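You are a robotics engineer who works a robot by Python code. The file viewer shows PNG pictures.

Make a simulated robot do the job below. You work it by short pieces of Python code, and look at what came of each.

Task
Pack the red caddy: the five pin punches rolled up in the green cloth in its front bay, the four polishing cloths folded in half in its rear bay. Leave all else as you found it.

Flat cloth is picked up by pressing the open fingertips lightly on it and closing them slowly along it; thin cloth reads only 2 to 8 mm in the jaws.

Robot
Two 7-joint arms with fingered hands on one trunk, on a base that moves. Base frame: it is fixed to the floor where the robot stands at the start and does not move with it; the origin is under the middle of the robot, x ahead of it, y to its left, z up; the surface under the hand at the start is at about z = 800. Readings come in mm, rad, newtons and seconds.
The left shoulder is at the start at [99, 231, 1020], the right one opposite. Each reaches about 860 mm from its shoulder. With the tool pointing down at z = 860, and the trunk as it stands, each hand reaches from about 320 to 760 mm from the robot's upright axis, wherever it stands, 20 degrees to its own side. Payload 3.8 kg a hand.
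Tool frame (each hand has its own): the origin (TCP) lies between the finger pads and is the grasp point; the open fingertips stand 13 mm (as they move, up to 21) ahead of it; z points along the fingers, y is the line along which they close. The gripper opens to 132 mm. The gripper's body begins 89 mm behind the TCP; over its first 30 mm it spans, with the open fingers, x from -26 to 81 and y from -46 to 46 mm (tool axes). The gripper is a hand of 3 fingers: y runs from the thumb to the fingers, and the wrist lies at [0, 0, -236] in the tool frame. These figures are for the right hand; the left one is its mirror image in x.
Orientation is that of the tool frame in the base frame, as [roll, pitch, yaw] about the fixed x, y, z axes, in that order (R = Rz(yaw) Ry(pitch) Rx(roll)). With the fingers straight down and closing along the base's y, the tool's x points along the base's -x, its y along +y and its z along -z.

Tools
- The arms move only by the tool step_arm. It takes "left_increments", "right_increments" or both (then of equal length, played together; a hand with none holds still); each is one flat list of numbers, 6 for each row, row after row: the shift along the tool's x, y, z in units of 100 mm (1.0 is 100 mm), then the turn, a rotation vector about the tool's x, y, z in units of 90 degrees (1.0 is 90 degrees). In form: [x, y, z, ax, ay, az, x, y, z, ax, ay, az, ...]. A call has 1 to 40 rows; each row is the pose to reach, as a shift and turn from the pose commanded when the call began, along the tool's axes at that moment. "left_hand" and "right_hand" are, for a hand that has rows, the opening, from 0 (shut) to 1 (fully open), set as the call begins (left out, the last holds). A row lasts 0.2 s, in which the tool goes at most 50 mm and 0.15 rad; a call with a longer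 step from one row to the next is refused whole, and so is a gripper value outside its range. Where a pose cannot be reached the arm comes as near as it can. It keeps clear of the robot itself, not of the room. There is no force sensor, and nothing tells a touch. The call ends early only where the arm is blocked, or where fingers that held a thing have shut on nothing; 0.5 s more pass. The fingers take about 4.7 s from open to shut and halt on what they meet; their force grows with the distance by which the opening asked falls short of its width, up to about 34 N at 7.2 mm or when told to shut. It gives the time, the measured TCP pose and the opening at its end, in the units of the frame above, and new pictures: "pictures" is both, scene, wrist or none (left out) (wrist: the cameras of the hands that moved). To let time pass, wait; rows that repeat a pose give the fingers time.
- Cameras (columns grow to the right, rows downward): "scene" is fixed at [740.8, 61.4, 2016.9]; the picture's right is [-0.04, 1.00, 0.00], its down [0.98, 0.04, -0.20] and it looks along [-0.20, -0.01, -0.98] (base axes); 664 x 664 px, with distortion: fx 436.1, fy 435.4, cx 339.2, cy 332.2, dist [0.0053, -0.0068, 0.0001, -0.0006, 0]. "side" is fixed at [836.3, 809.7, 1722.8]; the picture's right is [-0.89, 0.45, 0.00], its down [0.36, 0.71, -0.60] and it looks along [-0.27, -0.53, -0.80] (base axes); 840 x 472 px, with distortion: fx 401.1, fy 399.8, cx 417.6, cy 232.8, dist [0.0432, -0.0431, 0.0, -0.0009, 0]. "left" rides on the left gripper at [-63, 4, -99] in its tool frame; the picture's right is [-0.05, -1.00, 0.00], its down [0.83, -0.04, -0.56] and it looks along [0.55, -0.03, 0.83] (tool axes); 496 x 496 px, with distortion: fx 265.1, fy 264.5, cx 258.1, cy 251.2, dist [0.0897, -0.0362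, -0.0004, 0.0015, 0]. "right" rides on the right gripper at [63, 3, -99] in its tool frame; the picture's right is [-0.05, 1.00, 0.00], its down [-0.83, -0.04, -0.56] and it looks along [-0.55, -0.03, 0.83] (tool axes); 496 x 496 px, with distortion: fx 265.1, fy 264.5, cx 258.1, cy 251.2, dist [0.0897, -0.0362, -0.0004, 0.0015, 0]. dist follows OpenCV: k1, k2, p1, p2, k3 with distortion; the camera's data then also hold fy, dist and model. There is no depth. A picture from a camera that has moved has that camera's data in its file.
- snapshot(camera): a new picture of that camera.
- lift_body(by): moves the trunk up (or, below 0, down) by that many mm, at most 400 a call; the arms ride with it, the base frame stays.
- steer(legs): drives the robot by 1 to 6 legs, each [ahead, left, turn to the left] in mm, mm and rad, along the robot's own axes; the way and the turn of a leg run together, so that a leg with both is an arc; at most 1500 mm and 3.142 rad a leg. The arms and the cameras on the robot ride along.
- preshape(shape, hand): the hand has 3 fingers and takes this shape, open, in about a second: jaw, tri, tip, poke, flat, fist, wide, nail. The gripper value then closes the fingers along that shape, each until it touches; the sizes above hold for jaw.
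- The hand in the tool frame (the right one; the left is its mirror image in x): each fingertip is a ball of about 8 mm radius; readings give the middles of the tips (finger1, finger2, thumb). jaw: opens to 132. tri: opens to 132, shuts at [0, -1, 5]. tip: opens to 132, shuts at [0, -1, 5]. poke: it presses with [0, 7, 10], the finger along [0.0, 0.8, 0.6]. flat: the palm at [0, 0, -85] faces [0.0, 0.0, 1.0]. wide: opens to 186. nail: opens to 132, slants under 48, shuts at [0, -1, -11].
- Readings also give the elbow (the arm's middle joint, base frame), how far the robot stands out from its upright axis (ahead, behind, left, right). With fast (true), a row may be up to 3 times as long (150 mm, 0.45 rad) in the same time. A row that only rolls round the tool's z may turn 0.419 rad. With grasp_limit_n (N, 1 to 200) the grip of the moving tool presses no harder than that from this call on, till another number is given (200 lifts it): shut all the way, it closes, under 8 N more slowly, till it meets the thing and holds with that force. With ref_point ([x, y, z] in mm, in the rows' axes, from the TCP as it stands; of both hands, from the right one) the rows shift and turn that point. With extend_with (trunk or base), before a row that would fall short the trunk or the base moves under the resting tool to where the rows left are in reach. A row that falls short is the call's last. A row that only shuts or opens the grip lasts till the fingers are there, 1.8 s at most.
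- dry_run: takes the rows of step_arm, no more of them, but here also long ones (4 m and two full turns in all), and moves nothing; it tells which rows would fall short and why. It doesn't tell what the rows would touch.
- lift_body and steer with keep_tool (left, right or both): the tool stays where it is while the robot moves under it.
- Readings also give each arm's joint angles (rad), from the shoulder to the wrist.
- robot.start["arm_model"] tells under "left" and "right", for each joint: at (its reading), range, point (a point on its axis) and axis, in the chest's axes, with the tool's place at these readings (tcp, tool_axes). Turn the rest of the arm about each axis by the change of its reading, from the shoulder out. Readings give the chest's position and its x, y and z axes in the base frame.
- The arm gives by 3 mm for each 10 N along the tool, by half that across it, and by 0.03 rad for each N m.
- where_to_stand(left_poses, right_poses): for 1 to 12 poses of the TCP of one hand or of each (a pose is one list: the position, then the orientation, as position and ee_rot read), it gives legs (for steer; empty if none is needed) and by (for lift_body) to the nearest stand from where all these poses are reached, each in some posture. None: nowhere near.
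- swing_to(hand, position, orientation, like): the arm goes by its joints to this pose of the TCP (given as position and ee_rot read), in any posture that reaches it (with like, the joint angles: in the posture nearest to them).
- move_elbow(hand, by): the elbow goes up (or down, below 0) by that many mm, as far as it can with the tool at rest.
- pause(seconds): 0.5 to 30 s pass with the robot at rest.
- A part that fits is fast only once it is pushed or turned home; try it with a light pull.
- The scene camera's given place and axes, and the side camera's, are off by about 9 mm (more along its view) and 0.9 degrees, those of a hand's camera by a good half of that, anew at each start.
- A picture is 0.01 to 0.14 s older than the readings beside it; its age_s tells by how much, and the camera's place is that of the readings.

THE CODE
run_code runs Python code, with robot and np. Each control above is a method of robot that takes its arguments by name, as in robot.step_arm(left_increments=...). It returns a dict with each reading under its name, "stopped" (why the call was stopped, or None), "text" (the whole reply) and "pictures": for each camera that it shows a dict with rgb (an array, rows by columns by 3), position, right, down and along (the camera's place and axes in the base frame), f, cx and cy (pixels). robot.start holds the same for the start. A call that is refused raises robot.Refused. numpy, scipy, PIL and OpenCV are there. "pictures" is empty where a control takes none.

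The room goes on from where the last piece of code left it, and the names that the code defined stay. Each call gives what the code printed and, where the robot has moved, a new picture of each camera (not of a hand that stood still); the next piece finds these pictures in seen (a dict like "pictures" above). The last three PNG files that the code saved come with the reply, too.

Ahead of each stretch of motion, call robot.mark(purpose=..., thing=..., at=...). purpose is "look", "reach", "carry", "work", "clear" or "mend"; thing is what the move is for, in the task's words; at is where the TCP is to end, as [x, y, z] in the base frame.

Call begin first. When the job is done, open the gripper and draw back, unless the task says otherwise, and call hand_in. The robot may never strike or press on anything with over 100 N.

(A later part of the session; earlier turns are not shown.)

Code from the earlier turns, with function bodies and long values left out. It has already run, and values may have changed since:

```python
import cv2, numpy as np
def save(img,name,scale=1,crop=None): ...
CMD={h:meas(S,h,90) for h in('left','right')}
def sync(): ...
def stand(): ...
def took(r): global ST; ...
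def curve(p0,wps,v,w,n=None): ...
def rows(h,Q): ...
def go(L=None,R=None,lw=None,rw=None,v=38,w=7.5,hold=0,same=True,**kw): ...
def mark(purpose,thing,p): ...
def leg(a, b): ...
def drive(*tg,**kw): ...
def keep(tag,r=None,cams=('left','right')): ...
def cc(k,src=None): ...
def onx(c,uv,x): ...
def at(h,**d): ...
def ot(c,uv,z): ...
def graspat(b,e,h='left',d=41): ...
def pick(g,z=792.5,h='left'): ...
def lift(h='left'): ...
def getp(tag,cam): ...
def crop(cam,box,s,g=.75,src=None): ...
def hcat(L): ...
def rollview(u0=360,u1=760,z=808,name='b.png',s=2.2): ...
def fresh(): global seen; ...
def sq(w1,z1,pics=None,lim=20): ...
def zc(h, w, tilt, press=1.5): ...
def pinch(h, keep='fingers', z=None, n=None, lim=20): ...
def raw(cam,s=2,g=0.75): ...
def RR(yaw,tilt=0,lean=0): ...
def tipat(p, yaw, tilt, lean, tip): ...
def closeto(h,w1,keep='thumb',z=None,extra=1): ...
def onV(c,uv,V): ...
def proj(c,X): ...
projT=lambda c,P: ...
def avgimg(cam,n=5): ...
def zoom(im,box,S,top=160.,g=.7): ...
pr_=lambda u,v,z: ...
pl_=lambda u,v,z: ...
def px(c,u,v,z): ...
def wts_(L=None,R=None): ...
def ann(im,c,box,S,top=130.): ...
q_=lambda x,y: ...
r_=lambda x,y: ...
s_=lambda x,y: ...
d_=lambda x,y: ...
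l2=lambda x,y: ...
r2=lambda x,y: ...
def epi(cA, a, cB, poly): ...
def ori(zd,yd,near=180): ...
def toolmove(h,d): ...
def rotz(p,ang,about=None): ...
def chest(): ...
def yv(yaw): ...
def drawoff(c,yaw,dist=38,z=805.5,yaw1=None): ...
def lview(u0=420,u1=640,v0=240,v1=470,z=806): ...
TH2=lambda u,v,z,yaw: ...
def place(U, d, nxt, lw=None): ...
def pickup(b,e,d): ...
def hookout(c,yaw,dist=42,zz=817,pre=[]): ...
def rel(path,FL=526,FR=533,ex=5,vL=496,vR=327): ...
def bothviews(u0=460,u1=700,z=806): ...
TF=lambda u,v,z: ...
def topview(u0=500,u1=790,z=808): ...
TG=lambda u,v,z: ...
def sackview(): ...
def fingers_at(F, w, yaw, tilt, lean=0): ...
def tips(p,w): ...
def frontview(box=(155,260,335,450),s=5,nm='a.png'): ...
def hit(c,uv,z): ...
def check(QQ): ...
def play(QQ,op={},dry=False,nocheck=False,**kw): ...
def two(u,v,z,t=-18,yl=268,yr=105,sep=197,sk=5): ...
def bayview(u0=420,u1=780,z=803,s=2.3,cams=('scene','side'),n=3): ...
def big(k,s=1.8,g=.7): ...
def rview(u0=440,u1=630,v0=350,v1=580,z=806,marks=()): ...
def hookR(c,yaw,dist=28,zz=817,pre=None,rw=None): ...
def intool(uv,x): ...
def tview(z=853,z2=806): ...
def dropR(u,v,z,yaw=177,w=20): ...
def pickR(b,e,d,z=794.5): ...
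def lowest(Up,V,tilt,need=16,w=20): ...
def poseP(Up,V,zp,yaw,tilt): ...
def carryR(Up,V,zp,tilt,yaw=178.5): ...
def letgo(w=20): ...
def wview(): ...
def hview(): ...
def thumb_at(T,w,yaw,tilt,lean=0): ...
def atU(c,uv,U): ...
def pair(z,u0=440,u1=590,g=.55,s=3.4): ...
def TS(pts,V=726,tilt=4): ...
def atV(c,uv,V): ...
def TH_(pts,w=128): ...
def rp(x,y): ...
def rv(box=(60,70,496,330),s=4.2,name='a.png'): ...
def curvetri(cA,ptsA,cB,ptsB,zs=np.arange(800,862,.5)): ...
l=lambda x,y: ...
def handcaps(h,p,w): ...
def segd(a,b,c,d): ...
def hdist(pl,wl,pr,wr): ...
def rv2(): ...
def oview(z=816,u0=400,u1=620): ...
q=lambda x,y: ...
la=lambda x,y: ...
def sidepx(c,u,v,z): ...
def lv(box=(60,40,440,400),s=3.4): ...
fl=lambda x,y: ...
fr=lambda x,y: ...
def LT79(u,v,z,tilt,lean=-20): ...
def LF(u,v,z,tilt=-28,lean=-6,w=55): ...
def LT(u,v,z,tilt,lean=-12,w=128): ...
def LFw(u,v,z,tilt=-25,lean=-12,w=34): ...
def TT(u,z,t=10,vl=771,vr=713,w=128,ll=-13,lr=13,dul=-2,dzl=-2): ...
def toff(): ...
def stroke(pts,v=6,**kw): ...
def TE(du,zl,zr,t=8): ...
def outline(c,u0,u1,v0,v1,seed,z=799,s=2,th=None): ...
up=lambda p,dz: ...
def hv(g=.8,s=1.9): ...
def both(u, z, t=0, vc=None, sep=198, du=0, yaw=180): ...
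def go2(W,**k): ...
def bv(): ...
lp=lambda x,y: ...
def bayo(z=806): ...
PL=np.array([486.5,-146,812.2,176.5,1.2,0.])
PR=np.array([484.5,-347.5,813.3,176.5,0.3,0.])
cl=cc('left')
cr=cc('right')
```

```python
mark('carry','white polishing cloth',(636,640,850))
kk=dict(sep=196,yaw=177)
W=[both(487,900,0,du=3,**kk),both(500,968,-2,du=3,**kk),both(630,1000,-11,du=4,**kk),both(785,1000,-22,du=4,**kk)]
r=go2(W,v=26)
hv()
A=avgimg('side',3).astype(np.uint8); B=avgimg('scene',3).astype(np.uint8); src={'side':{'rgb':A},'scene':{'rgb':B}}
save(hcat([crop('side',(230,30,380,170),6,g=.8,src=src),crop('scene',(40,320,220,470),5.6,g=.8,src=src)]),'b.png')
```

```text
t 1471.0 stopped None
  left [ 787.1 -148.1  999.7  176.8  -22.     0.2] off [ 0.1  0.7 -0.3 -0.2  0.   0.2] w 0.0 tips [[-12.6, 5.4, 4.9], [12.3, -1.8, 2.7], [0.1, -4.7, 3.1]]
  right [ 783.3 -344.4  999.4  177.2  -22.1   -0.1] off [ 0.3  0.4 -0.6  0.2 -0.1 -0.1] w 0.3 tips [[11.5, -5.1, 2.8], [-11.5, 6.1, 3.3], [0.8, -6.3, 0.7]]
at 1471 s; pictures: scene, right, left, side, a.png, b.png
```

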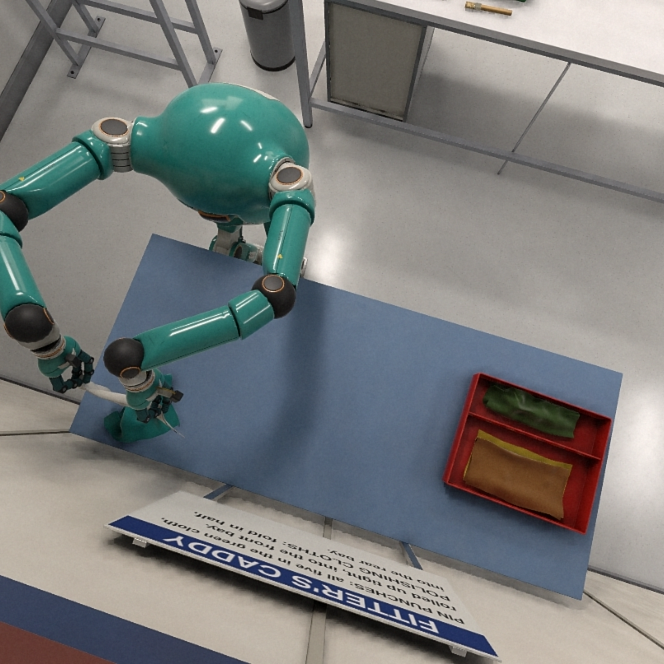

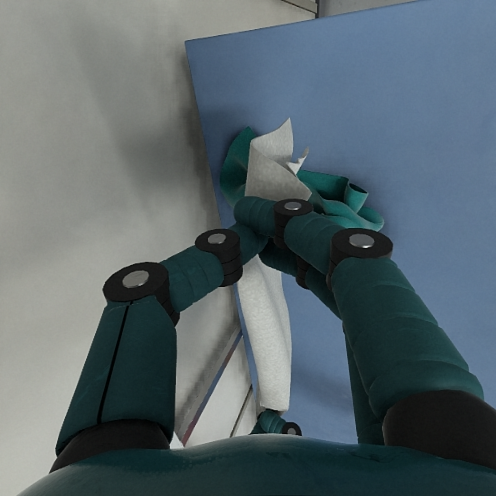

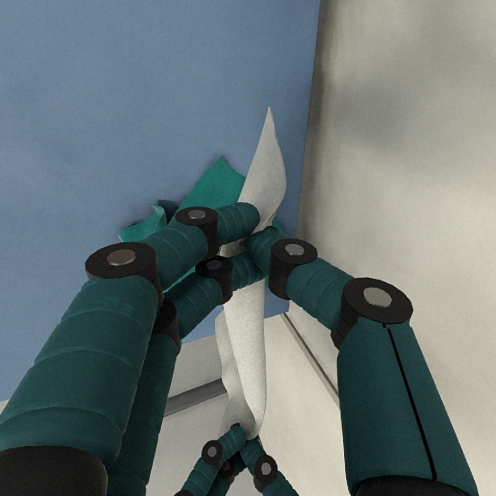

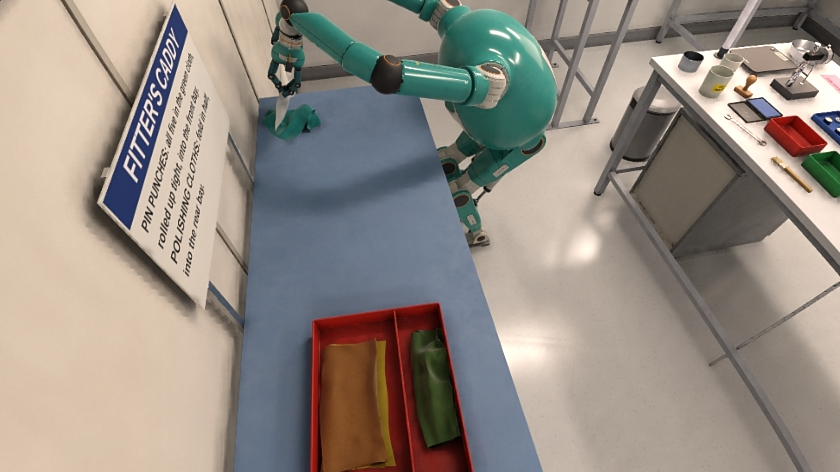

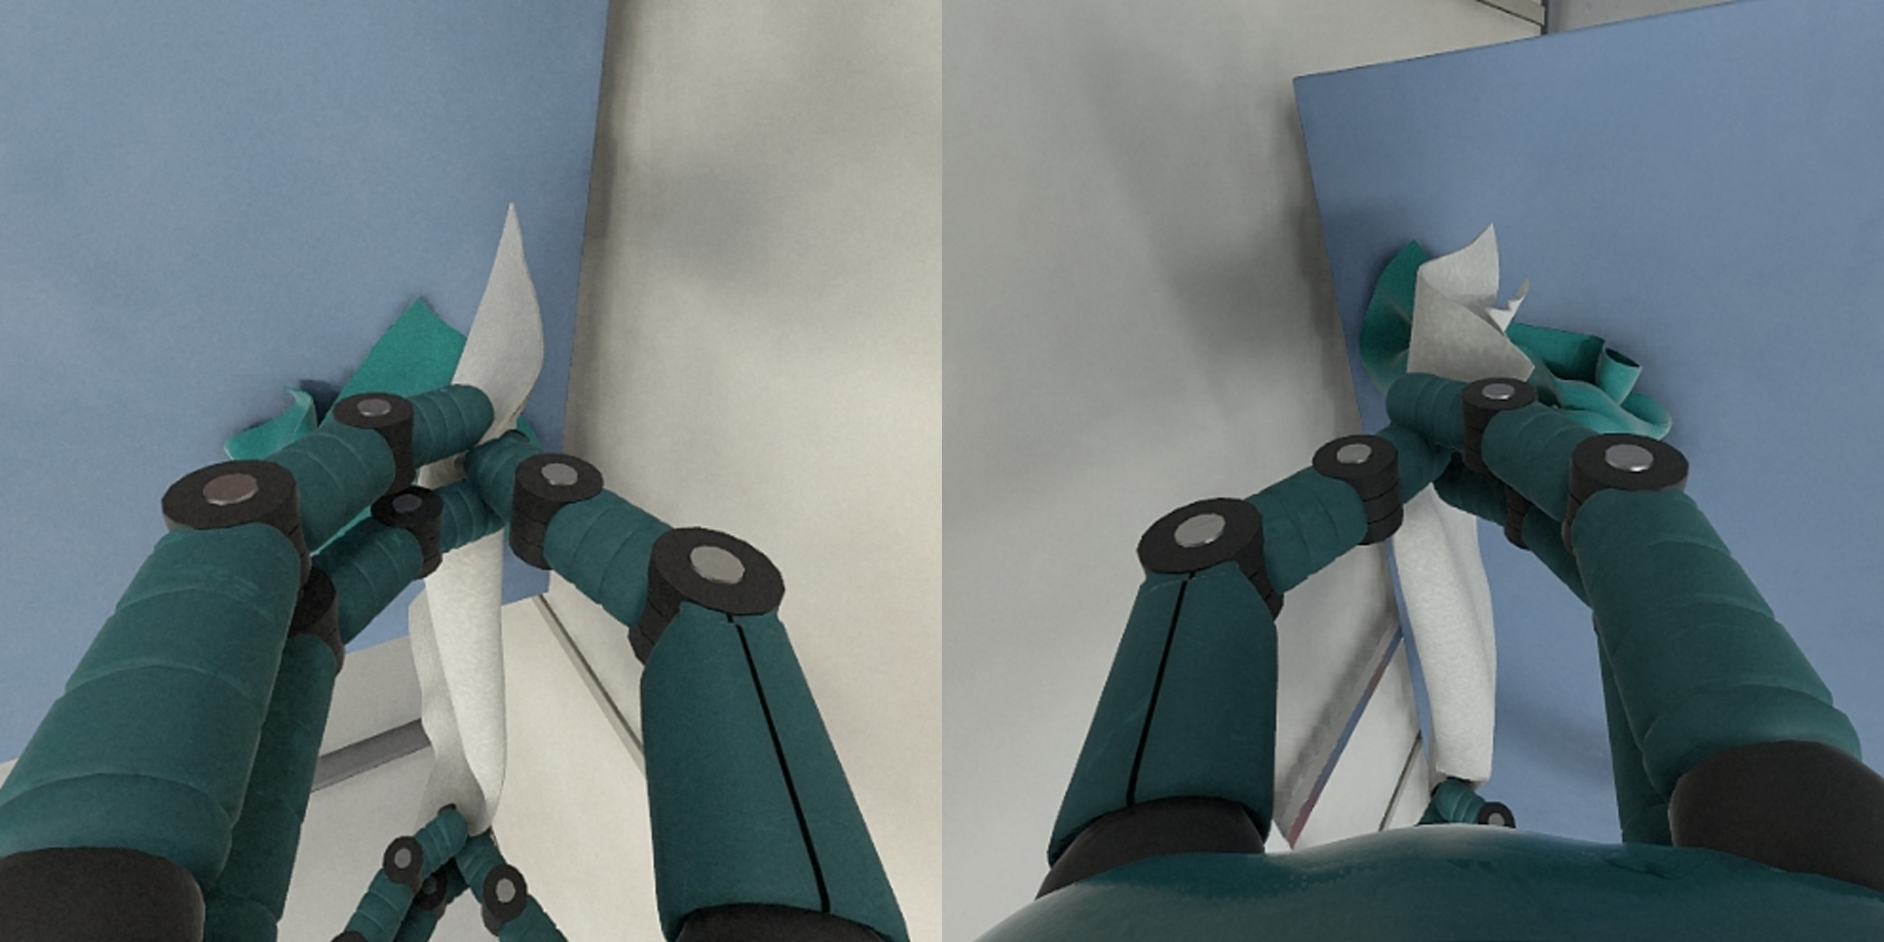

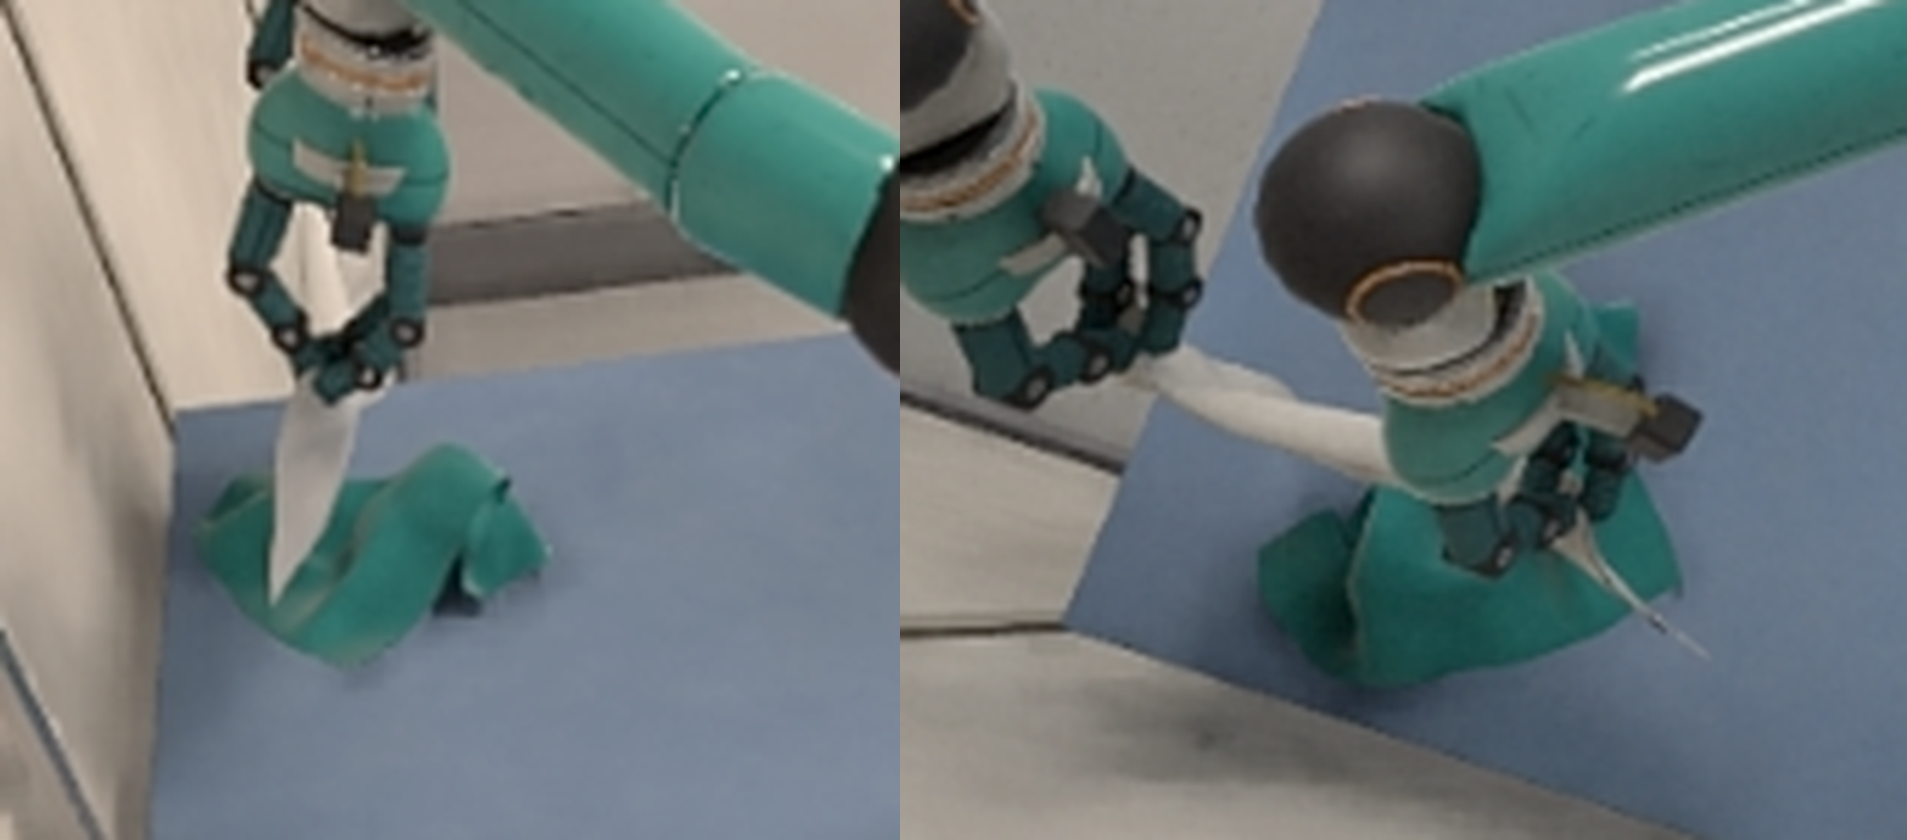

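```python
TEAL0={h:cc(h) for h in ('left','right','side','scene')}
s=stand(); vc=(CMD['left'][1]+CMD['right'][1])/2
r=drive((108,s[1]+(742-vc),s[2]))
hv(); bv()
```

```text
stand [107.6 740.    1. ]
t 1480.3 stopped None
  left [ 794.1  842.3 1000.4  176.8  -22.     0.1] off [0. 0. 0. 0. 0. 0.] w 0.0 tips [[-12.6, 5.4, 4.9], [12.3, -1.8, 2.7], [0.1, -4.7, 3.1]]
  right [789.6 646.  999.8 177.1 -22.2  -0.2] off [0. 0. 0. 0. 0. 0.] w 0.3 tips [[11.5, -5.1, 2.8], [-11.5, 6.1, 3.3], [0.8, -6.3, 0.7]]
at 1483 s; pictures: scene, right, left, side, a.png, b.png
```

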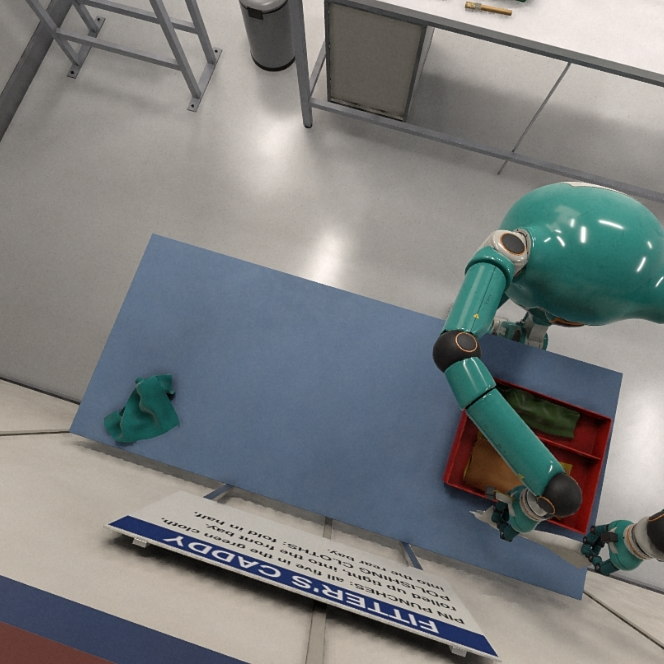

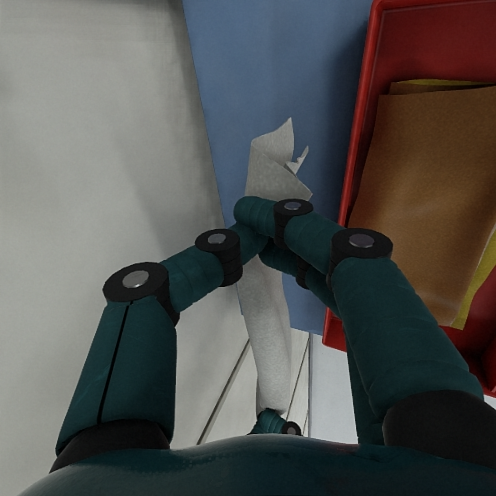

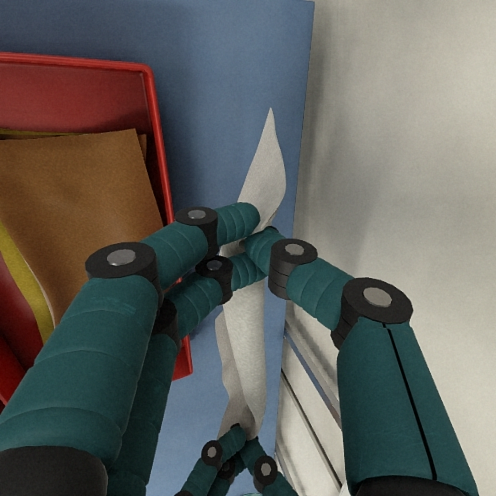

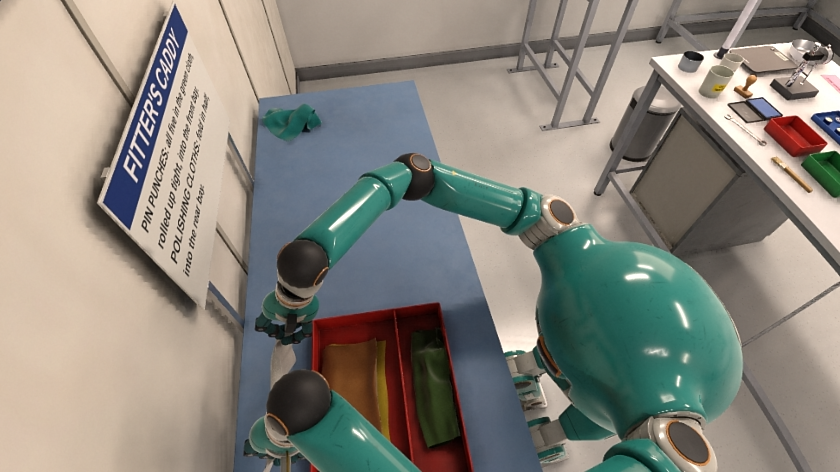

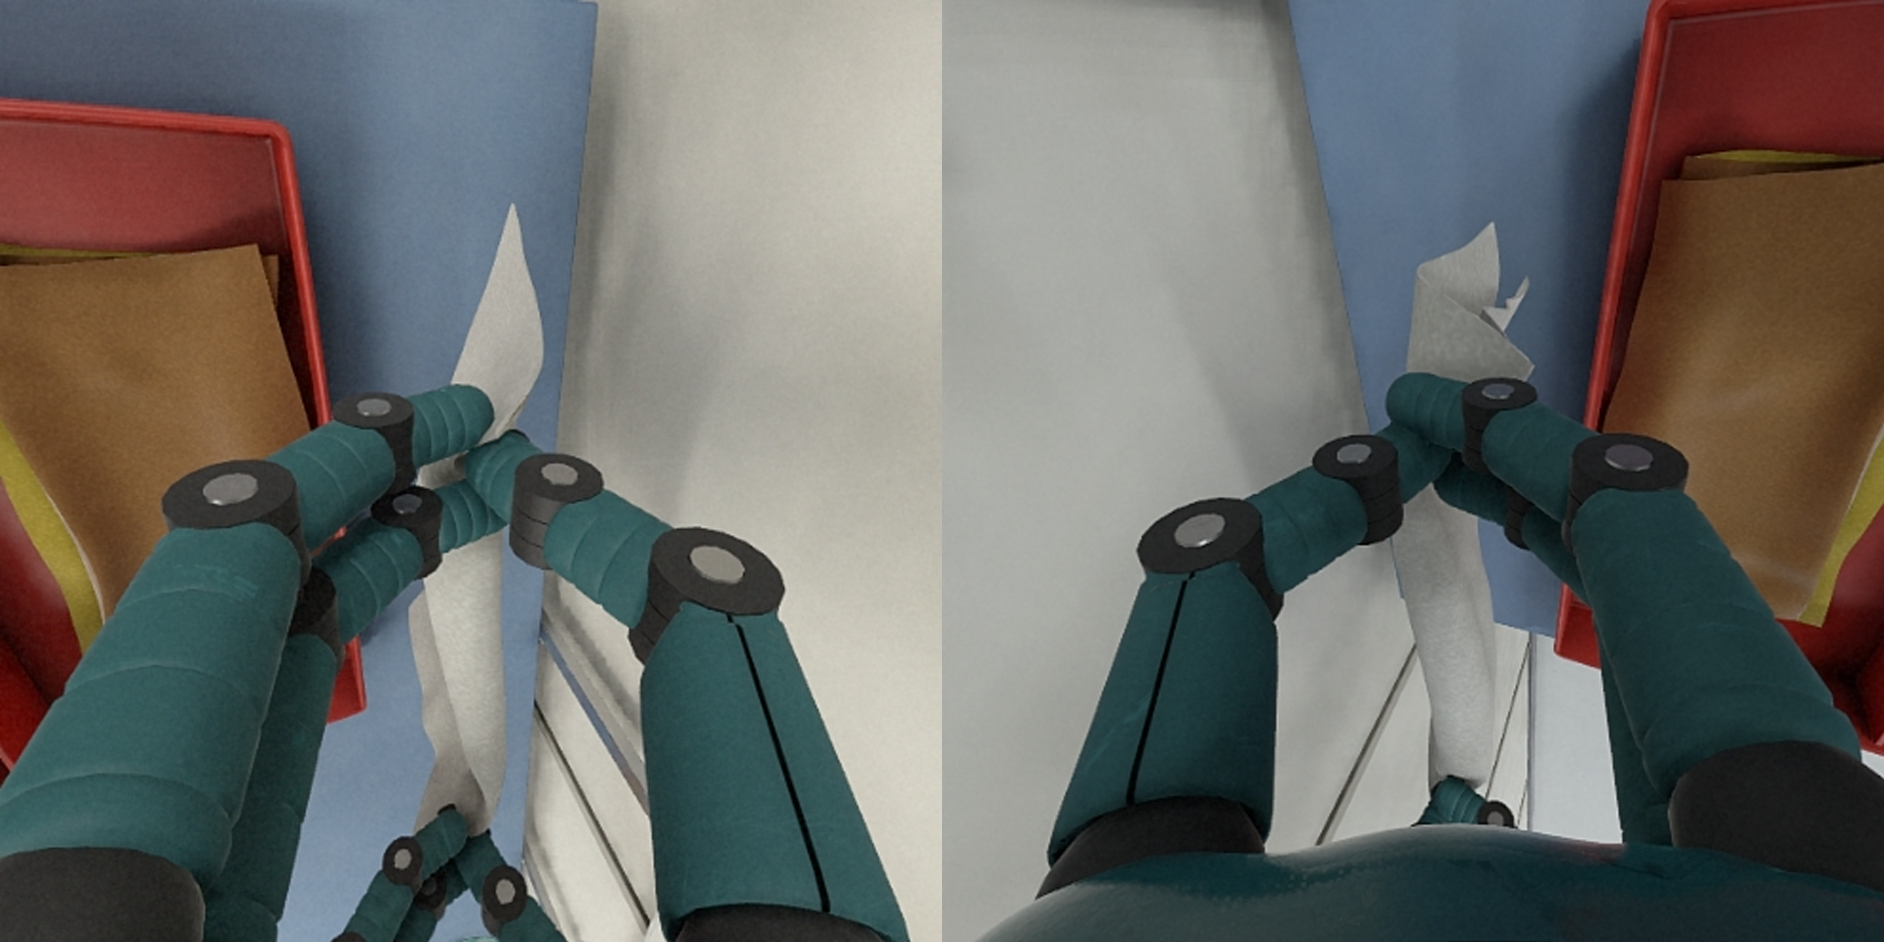

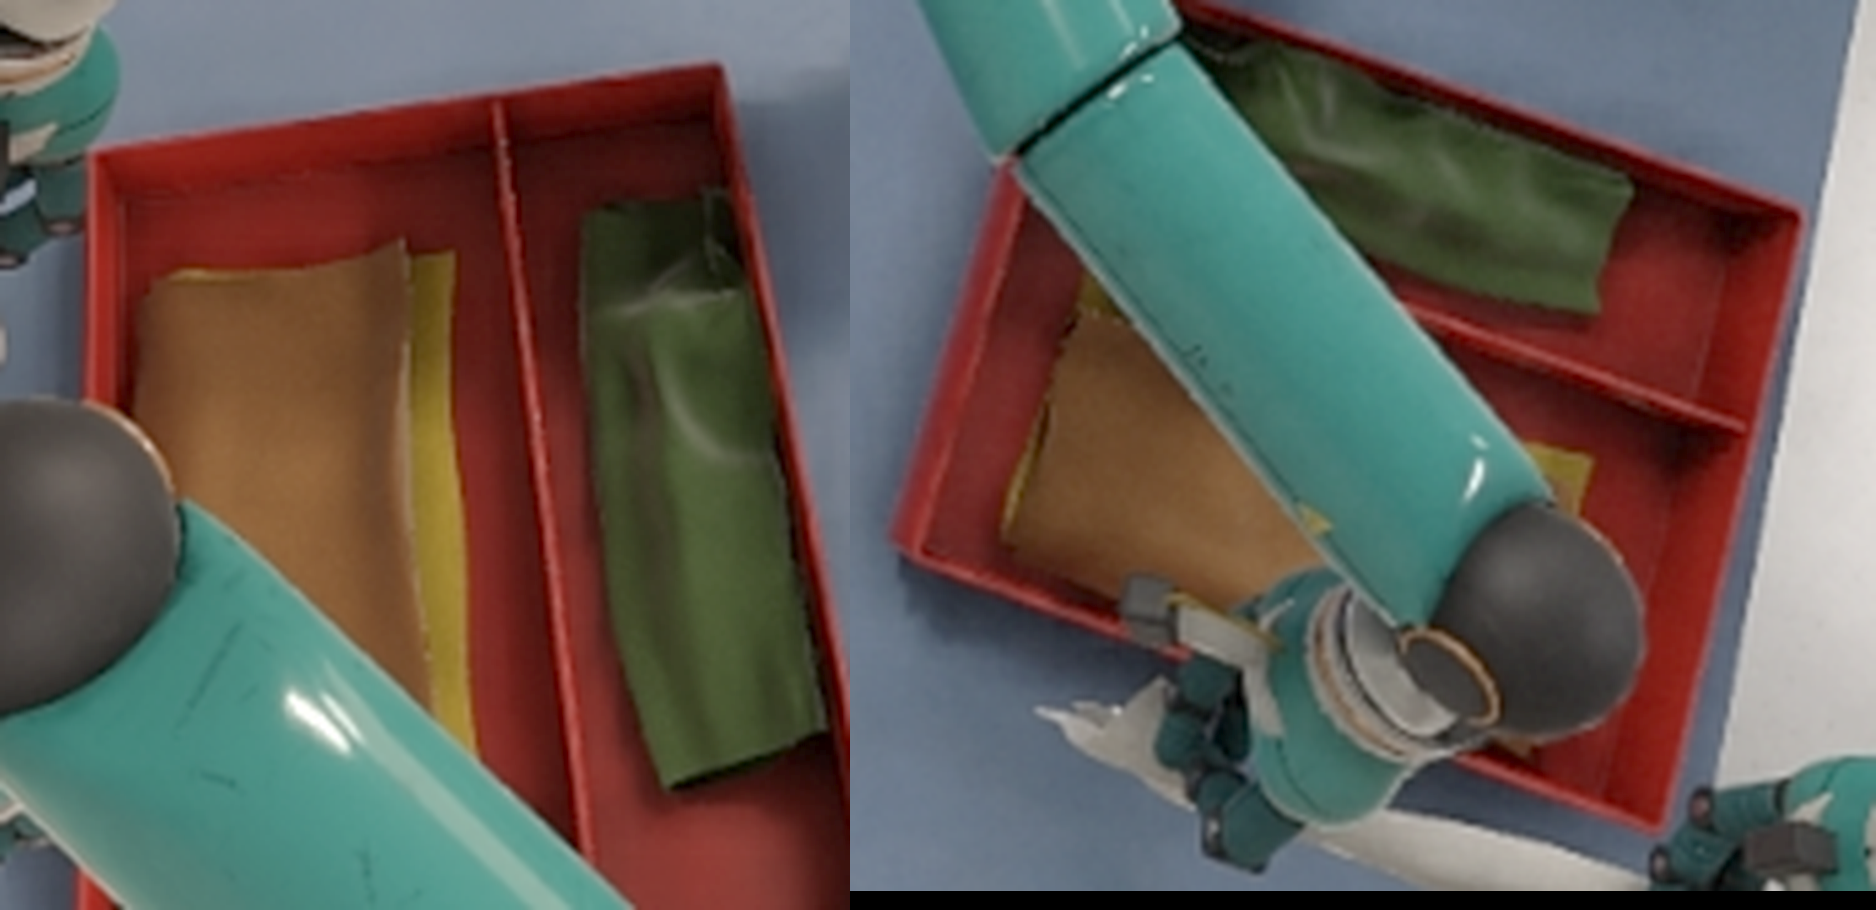

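```python
k=dict(vc=741,du=5,yaw=177,sep=196)
W=[both(797,958,-24,**k),both(760,938,-23,**k),both(718,914,-21,**k),both(690,886,-19,**k),both(662,862,-18,**k),both(634,852,-17,**k)]
r=go2(W,v=15)
hv(); bv()
```

```text
t 1486.7 stopped None
  left [636.6 839.2 851.8 176.9 -17.1  -0. ] off [ 0.1  0.2 -0.2 -0.1 -0.1 -0. ] w 0.0 tips [[-12.6, 5.4, 4.9], [12.3, -1.8, 2.7], [0.1, -4.7, 3.1]]
  right [630.9 643.3 851.9 177.1 -16.8   0.1] off [-0.6  0.3 -0.1  0.1  0.2  0.1] w 0.3 tips [[11.5, -5.1, 2.8], [-11.5, 6.1, 3.3], [0.8, -6.3, 0.7]]
at 1487 s; pictures: scene, right, left, side, a.png, b.png
```

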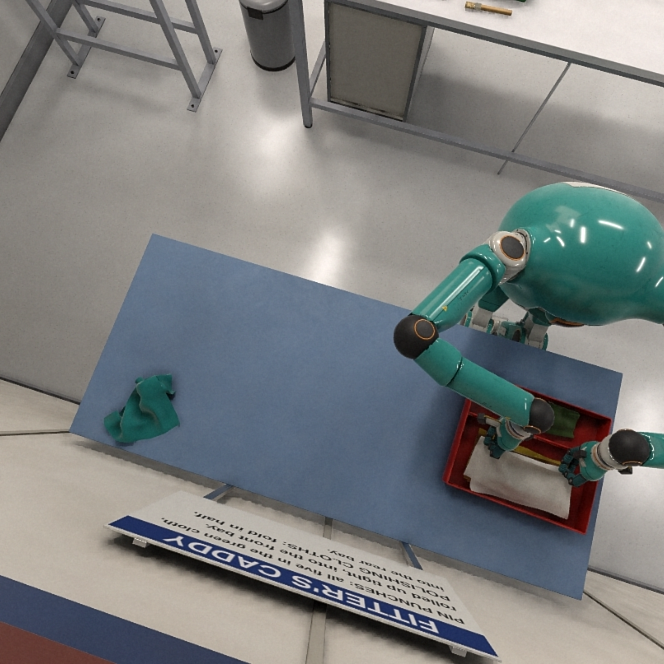

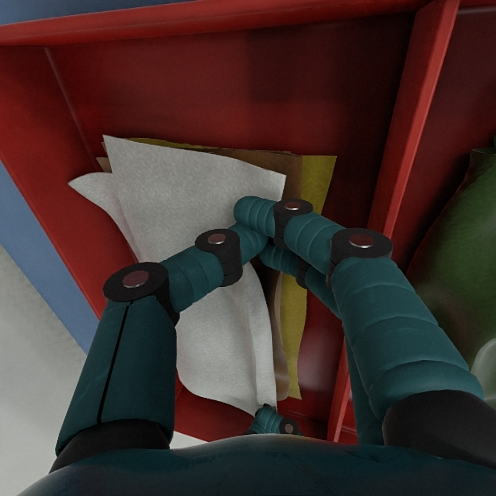

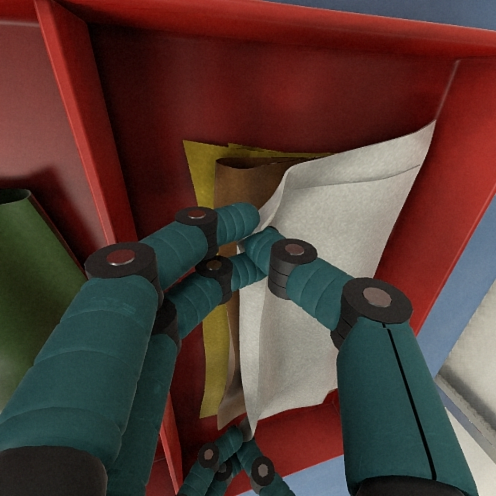

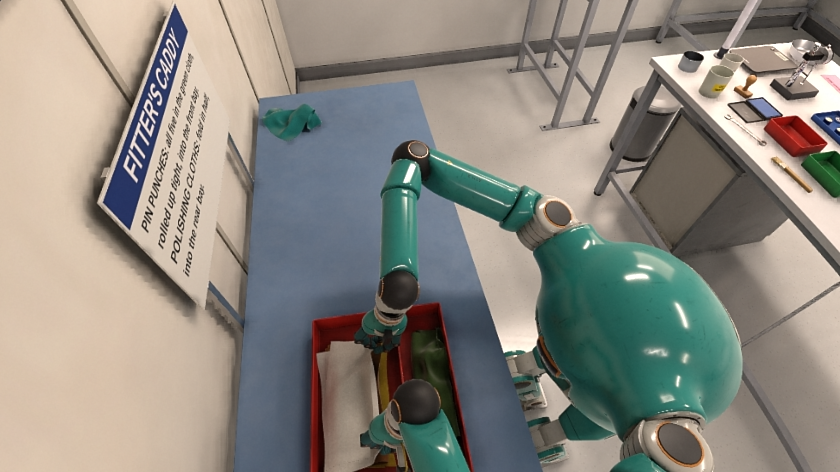

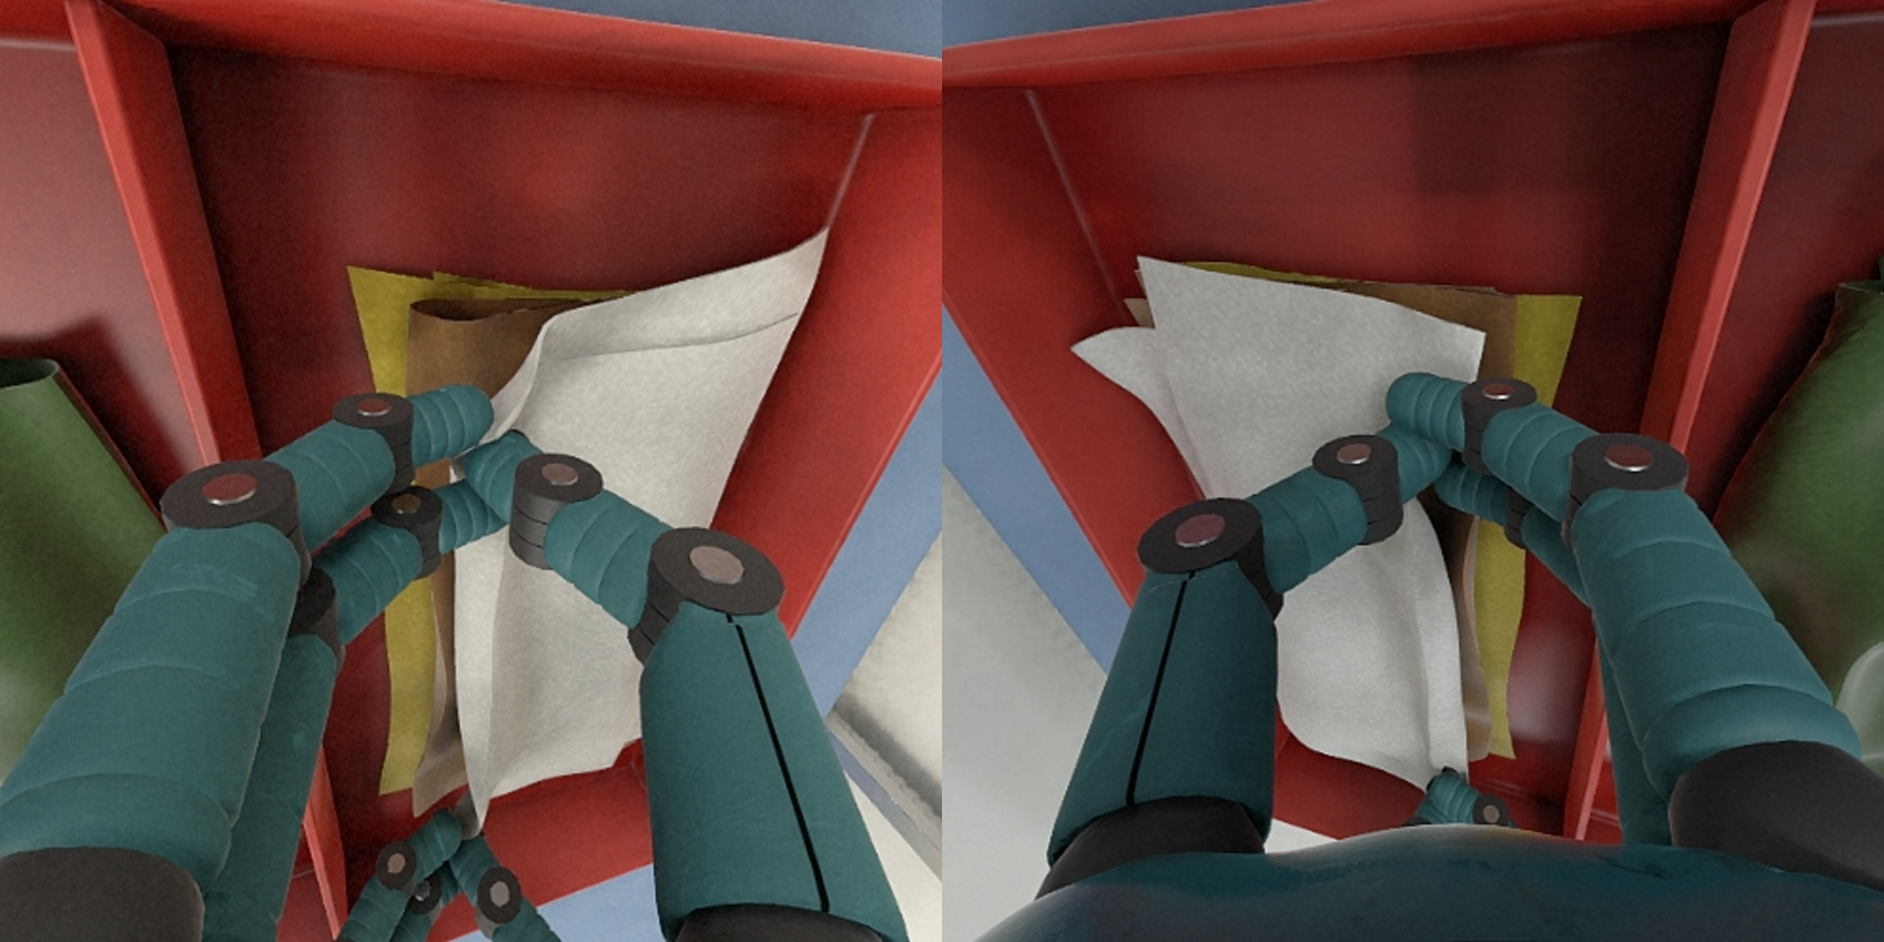

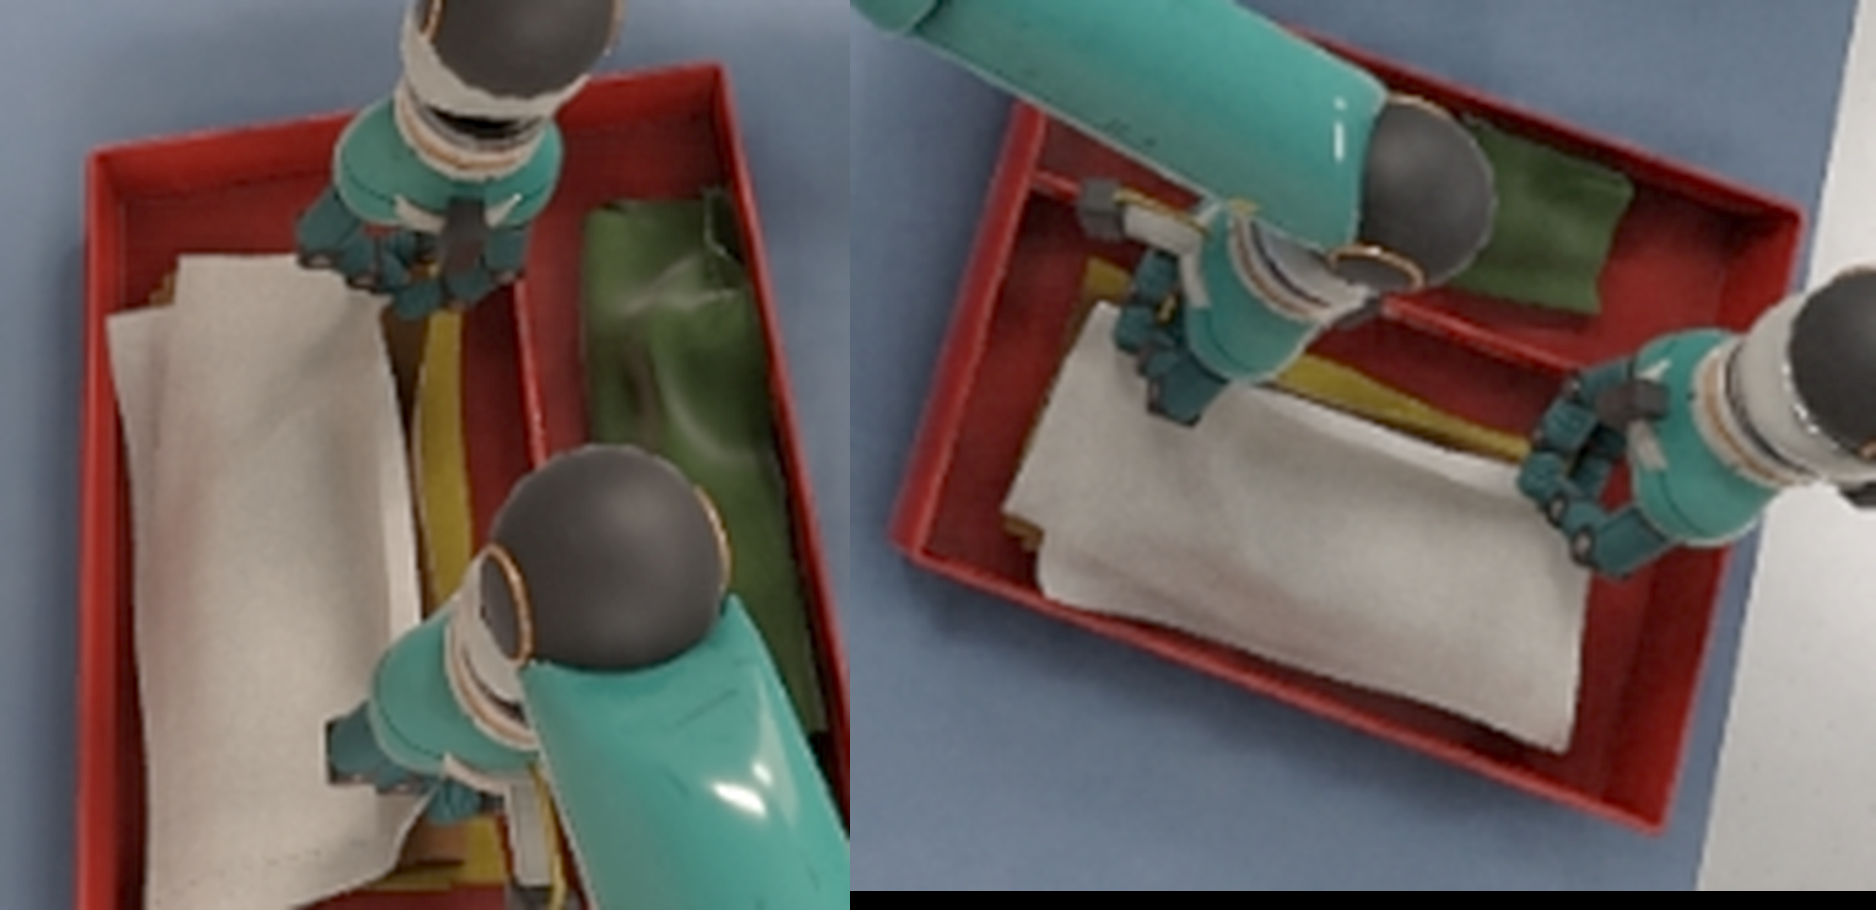

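```python
mark('mend','white polishing cloth',(634,643,852))
k2=dict(vc=741,du=5,sep=196)
W=[both(668,900,-18,yaw=180,**k2),both(725,958,-20,yaw=195,**k2),both(775,996,-22,yaw=212,**k2),both(796,990,-23,yaw=220,**k2)]
W2=[both(797,958,-24,yaw=220,**k2),both(760,938,-23,yaw=220,**k2),both(718,914,-21,yaw=220,**k2),both(690,886,-19,yaw=220,**k2),both(662,862,-18,yaw=220,**k2),both(634,852,-17,yaw=220,**k2)]
go2(W+W2,v=22,dry=True)
r=go2(W,v=20)
hv(); bv()
```

```text
23 rows: every row is in reach
left fingertips at the last pose, as now bent (base frame): [[831.0, 645.0, 844.0], [846.0, 626.0, 852.0], [844.0, 638.0, 850.0]]
right fingertips at the last pose, as now bent (base frame): [[791.0, 440.0, 853.0], [772.0, 457.0, 846.0], [787.0, 452.0, 853.0]]
t 1490.0 stopped None
  left [798.1 839.3 989.6 220.  -22.8   0.2] off [-0.4  0.3 -0.4 -0.   0.2  0.2] w 0.0 tips [[-12.6, 5.4, 4.9], [12.3, -1.8, 2.7], [0.1, -4.7, 3.1]]
  right [793.1 643.6 990.1 220.1 -23.    0.1] off [-0.4  0.6  0.1  0.1 -0.   0.1] w 0.3 tips [[11.5, -5.1, 2.8], [-13.0, 5.1, 2.1], [0.8, -6.3, 0.7]]
at 1491 s; pictures: scene, right, left, side, a.png, b.png
```

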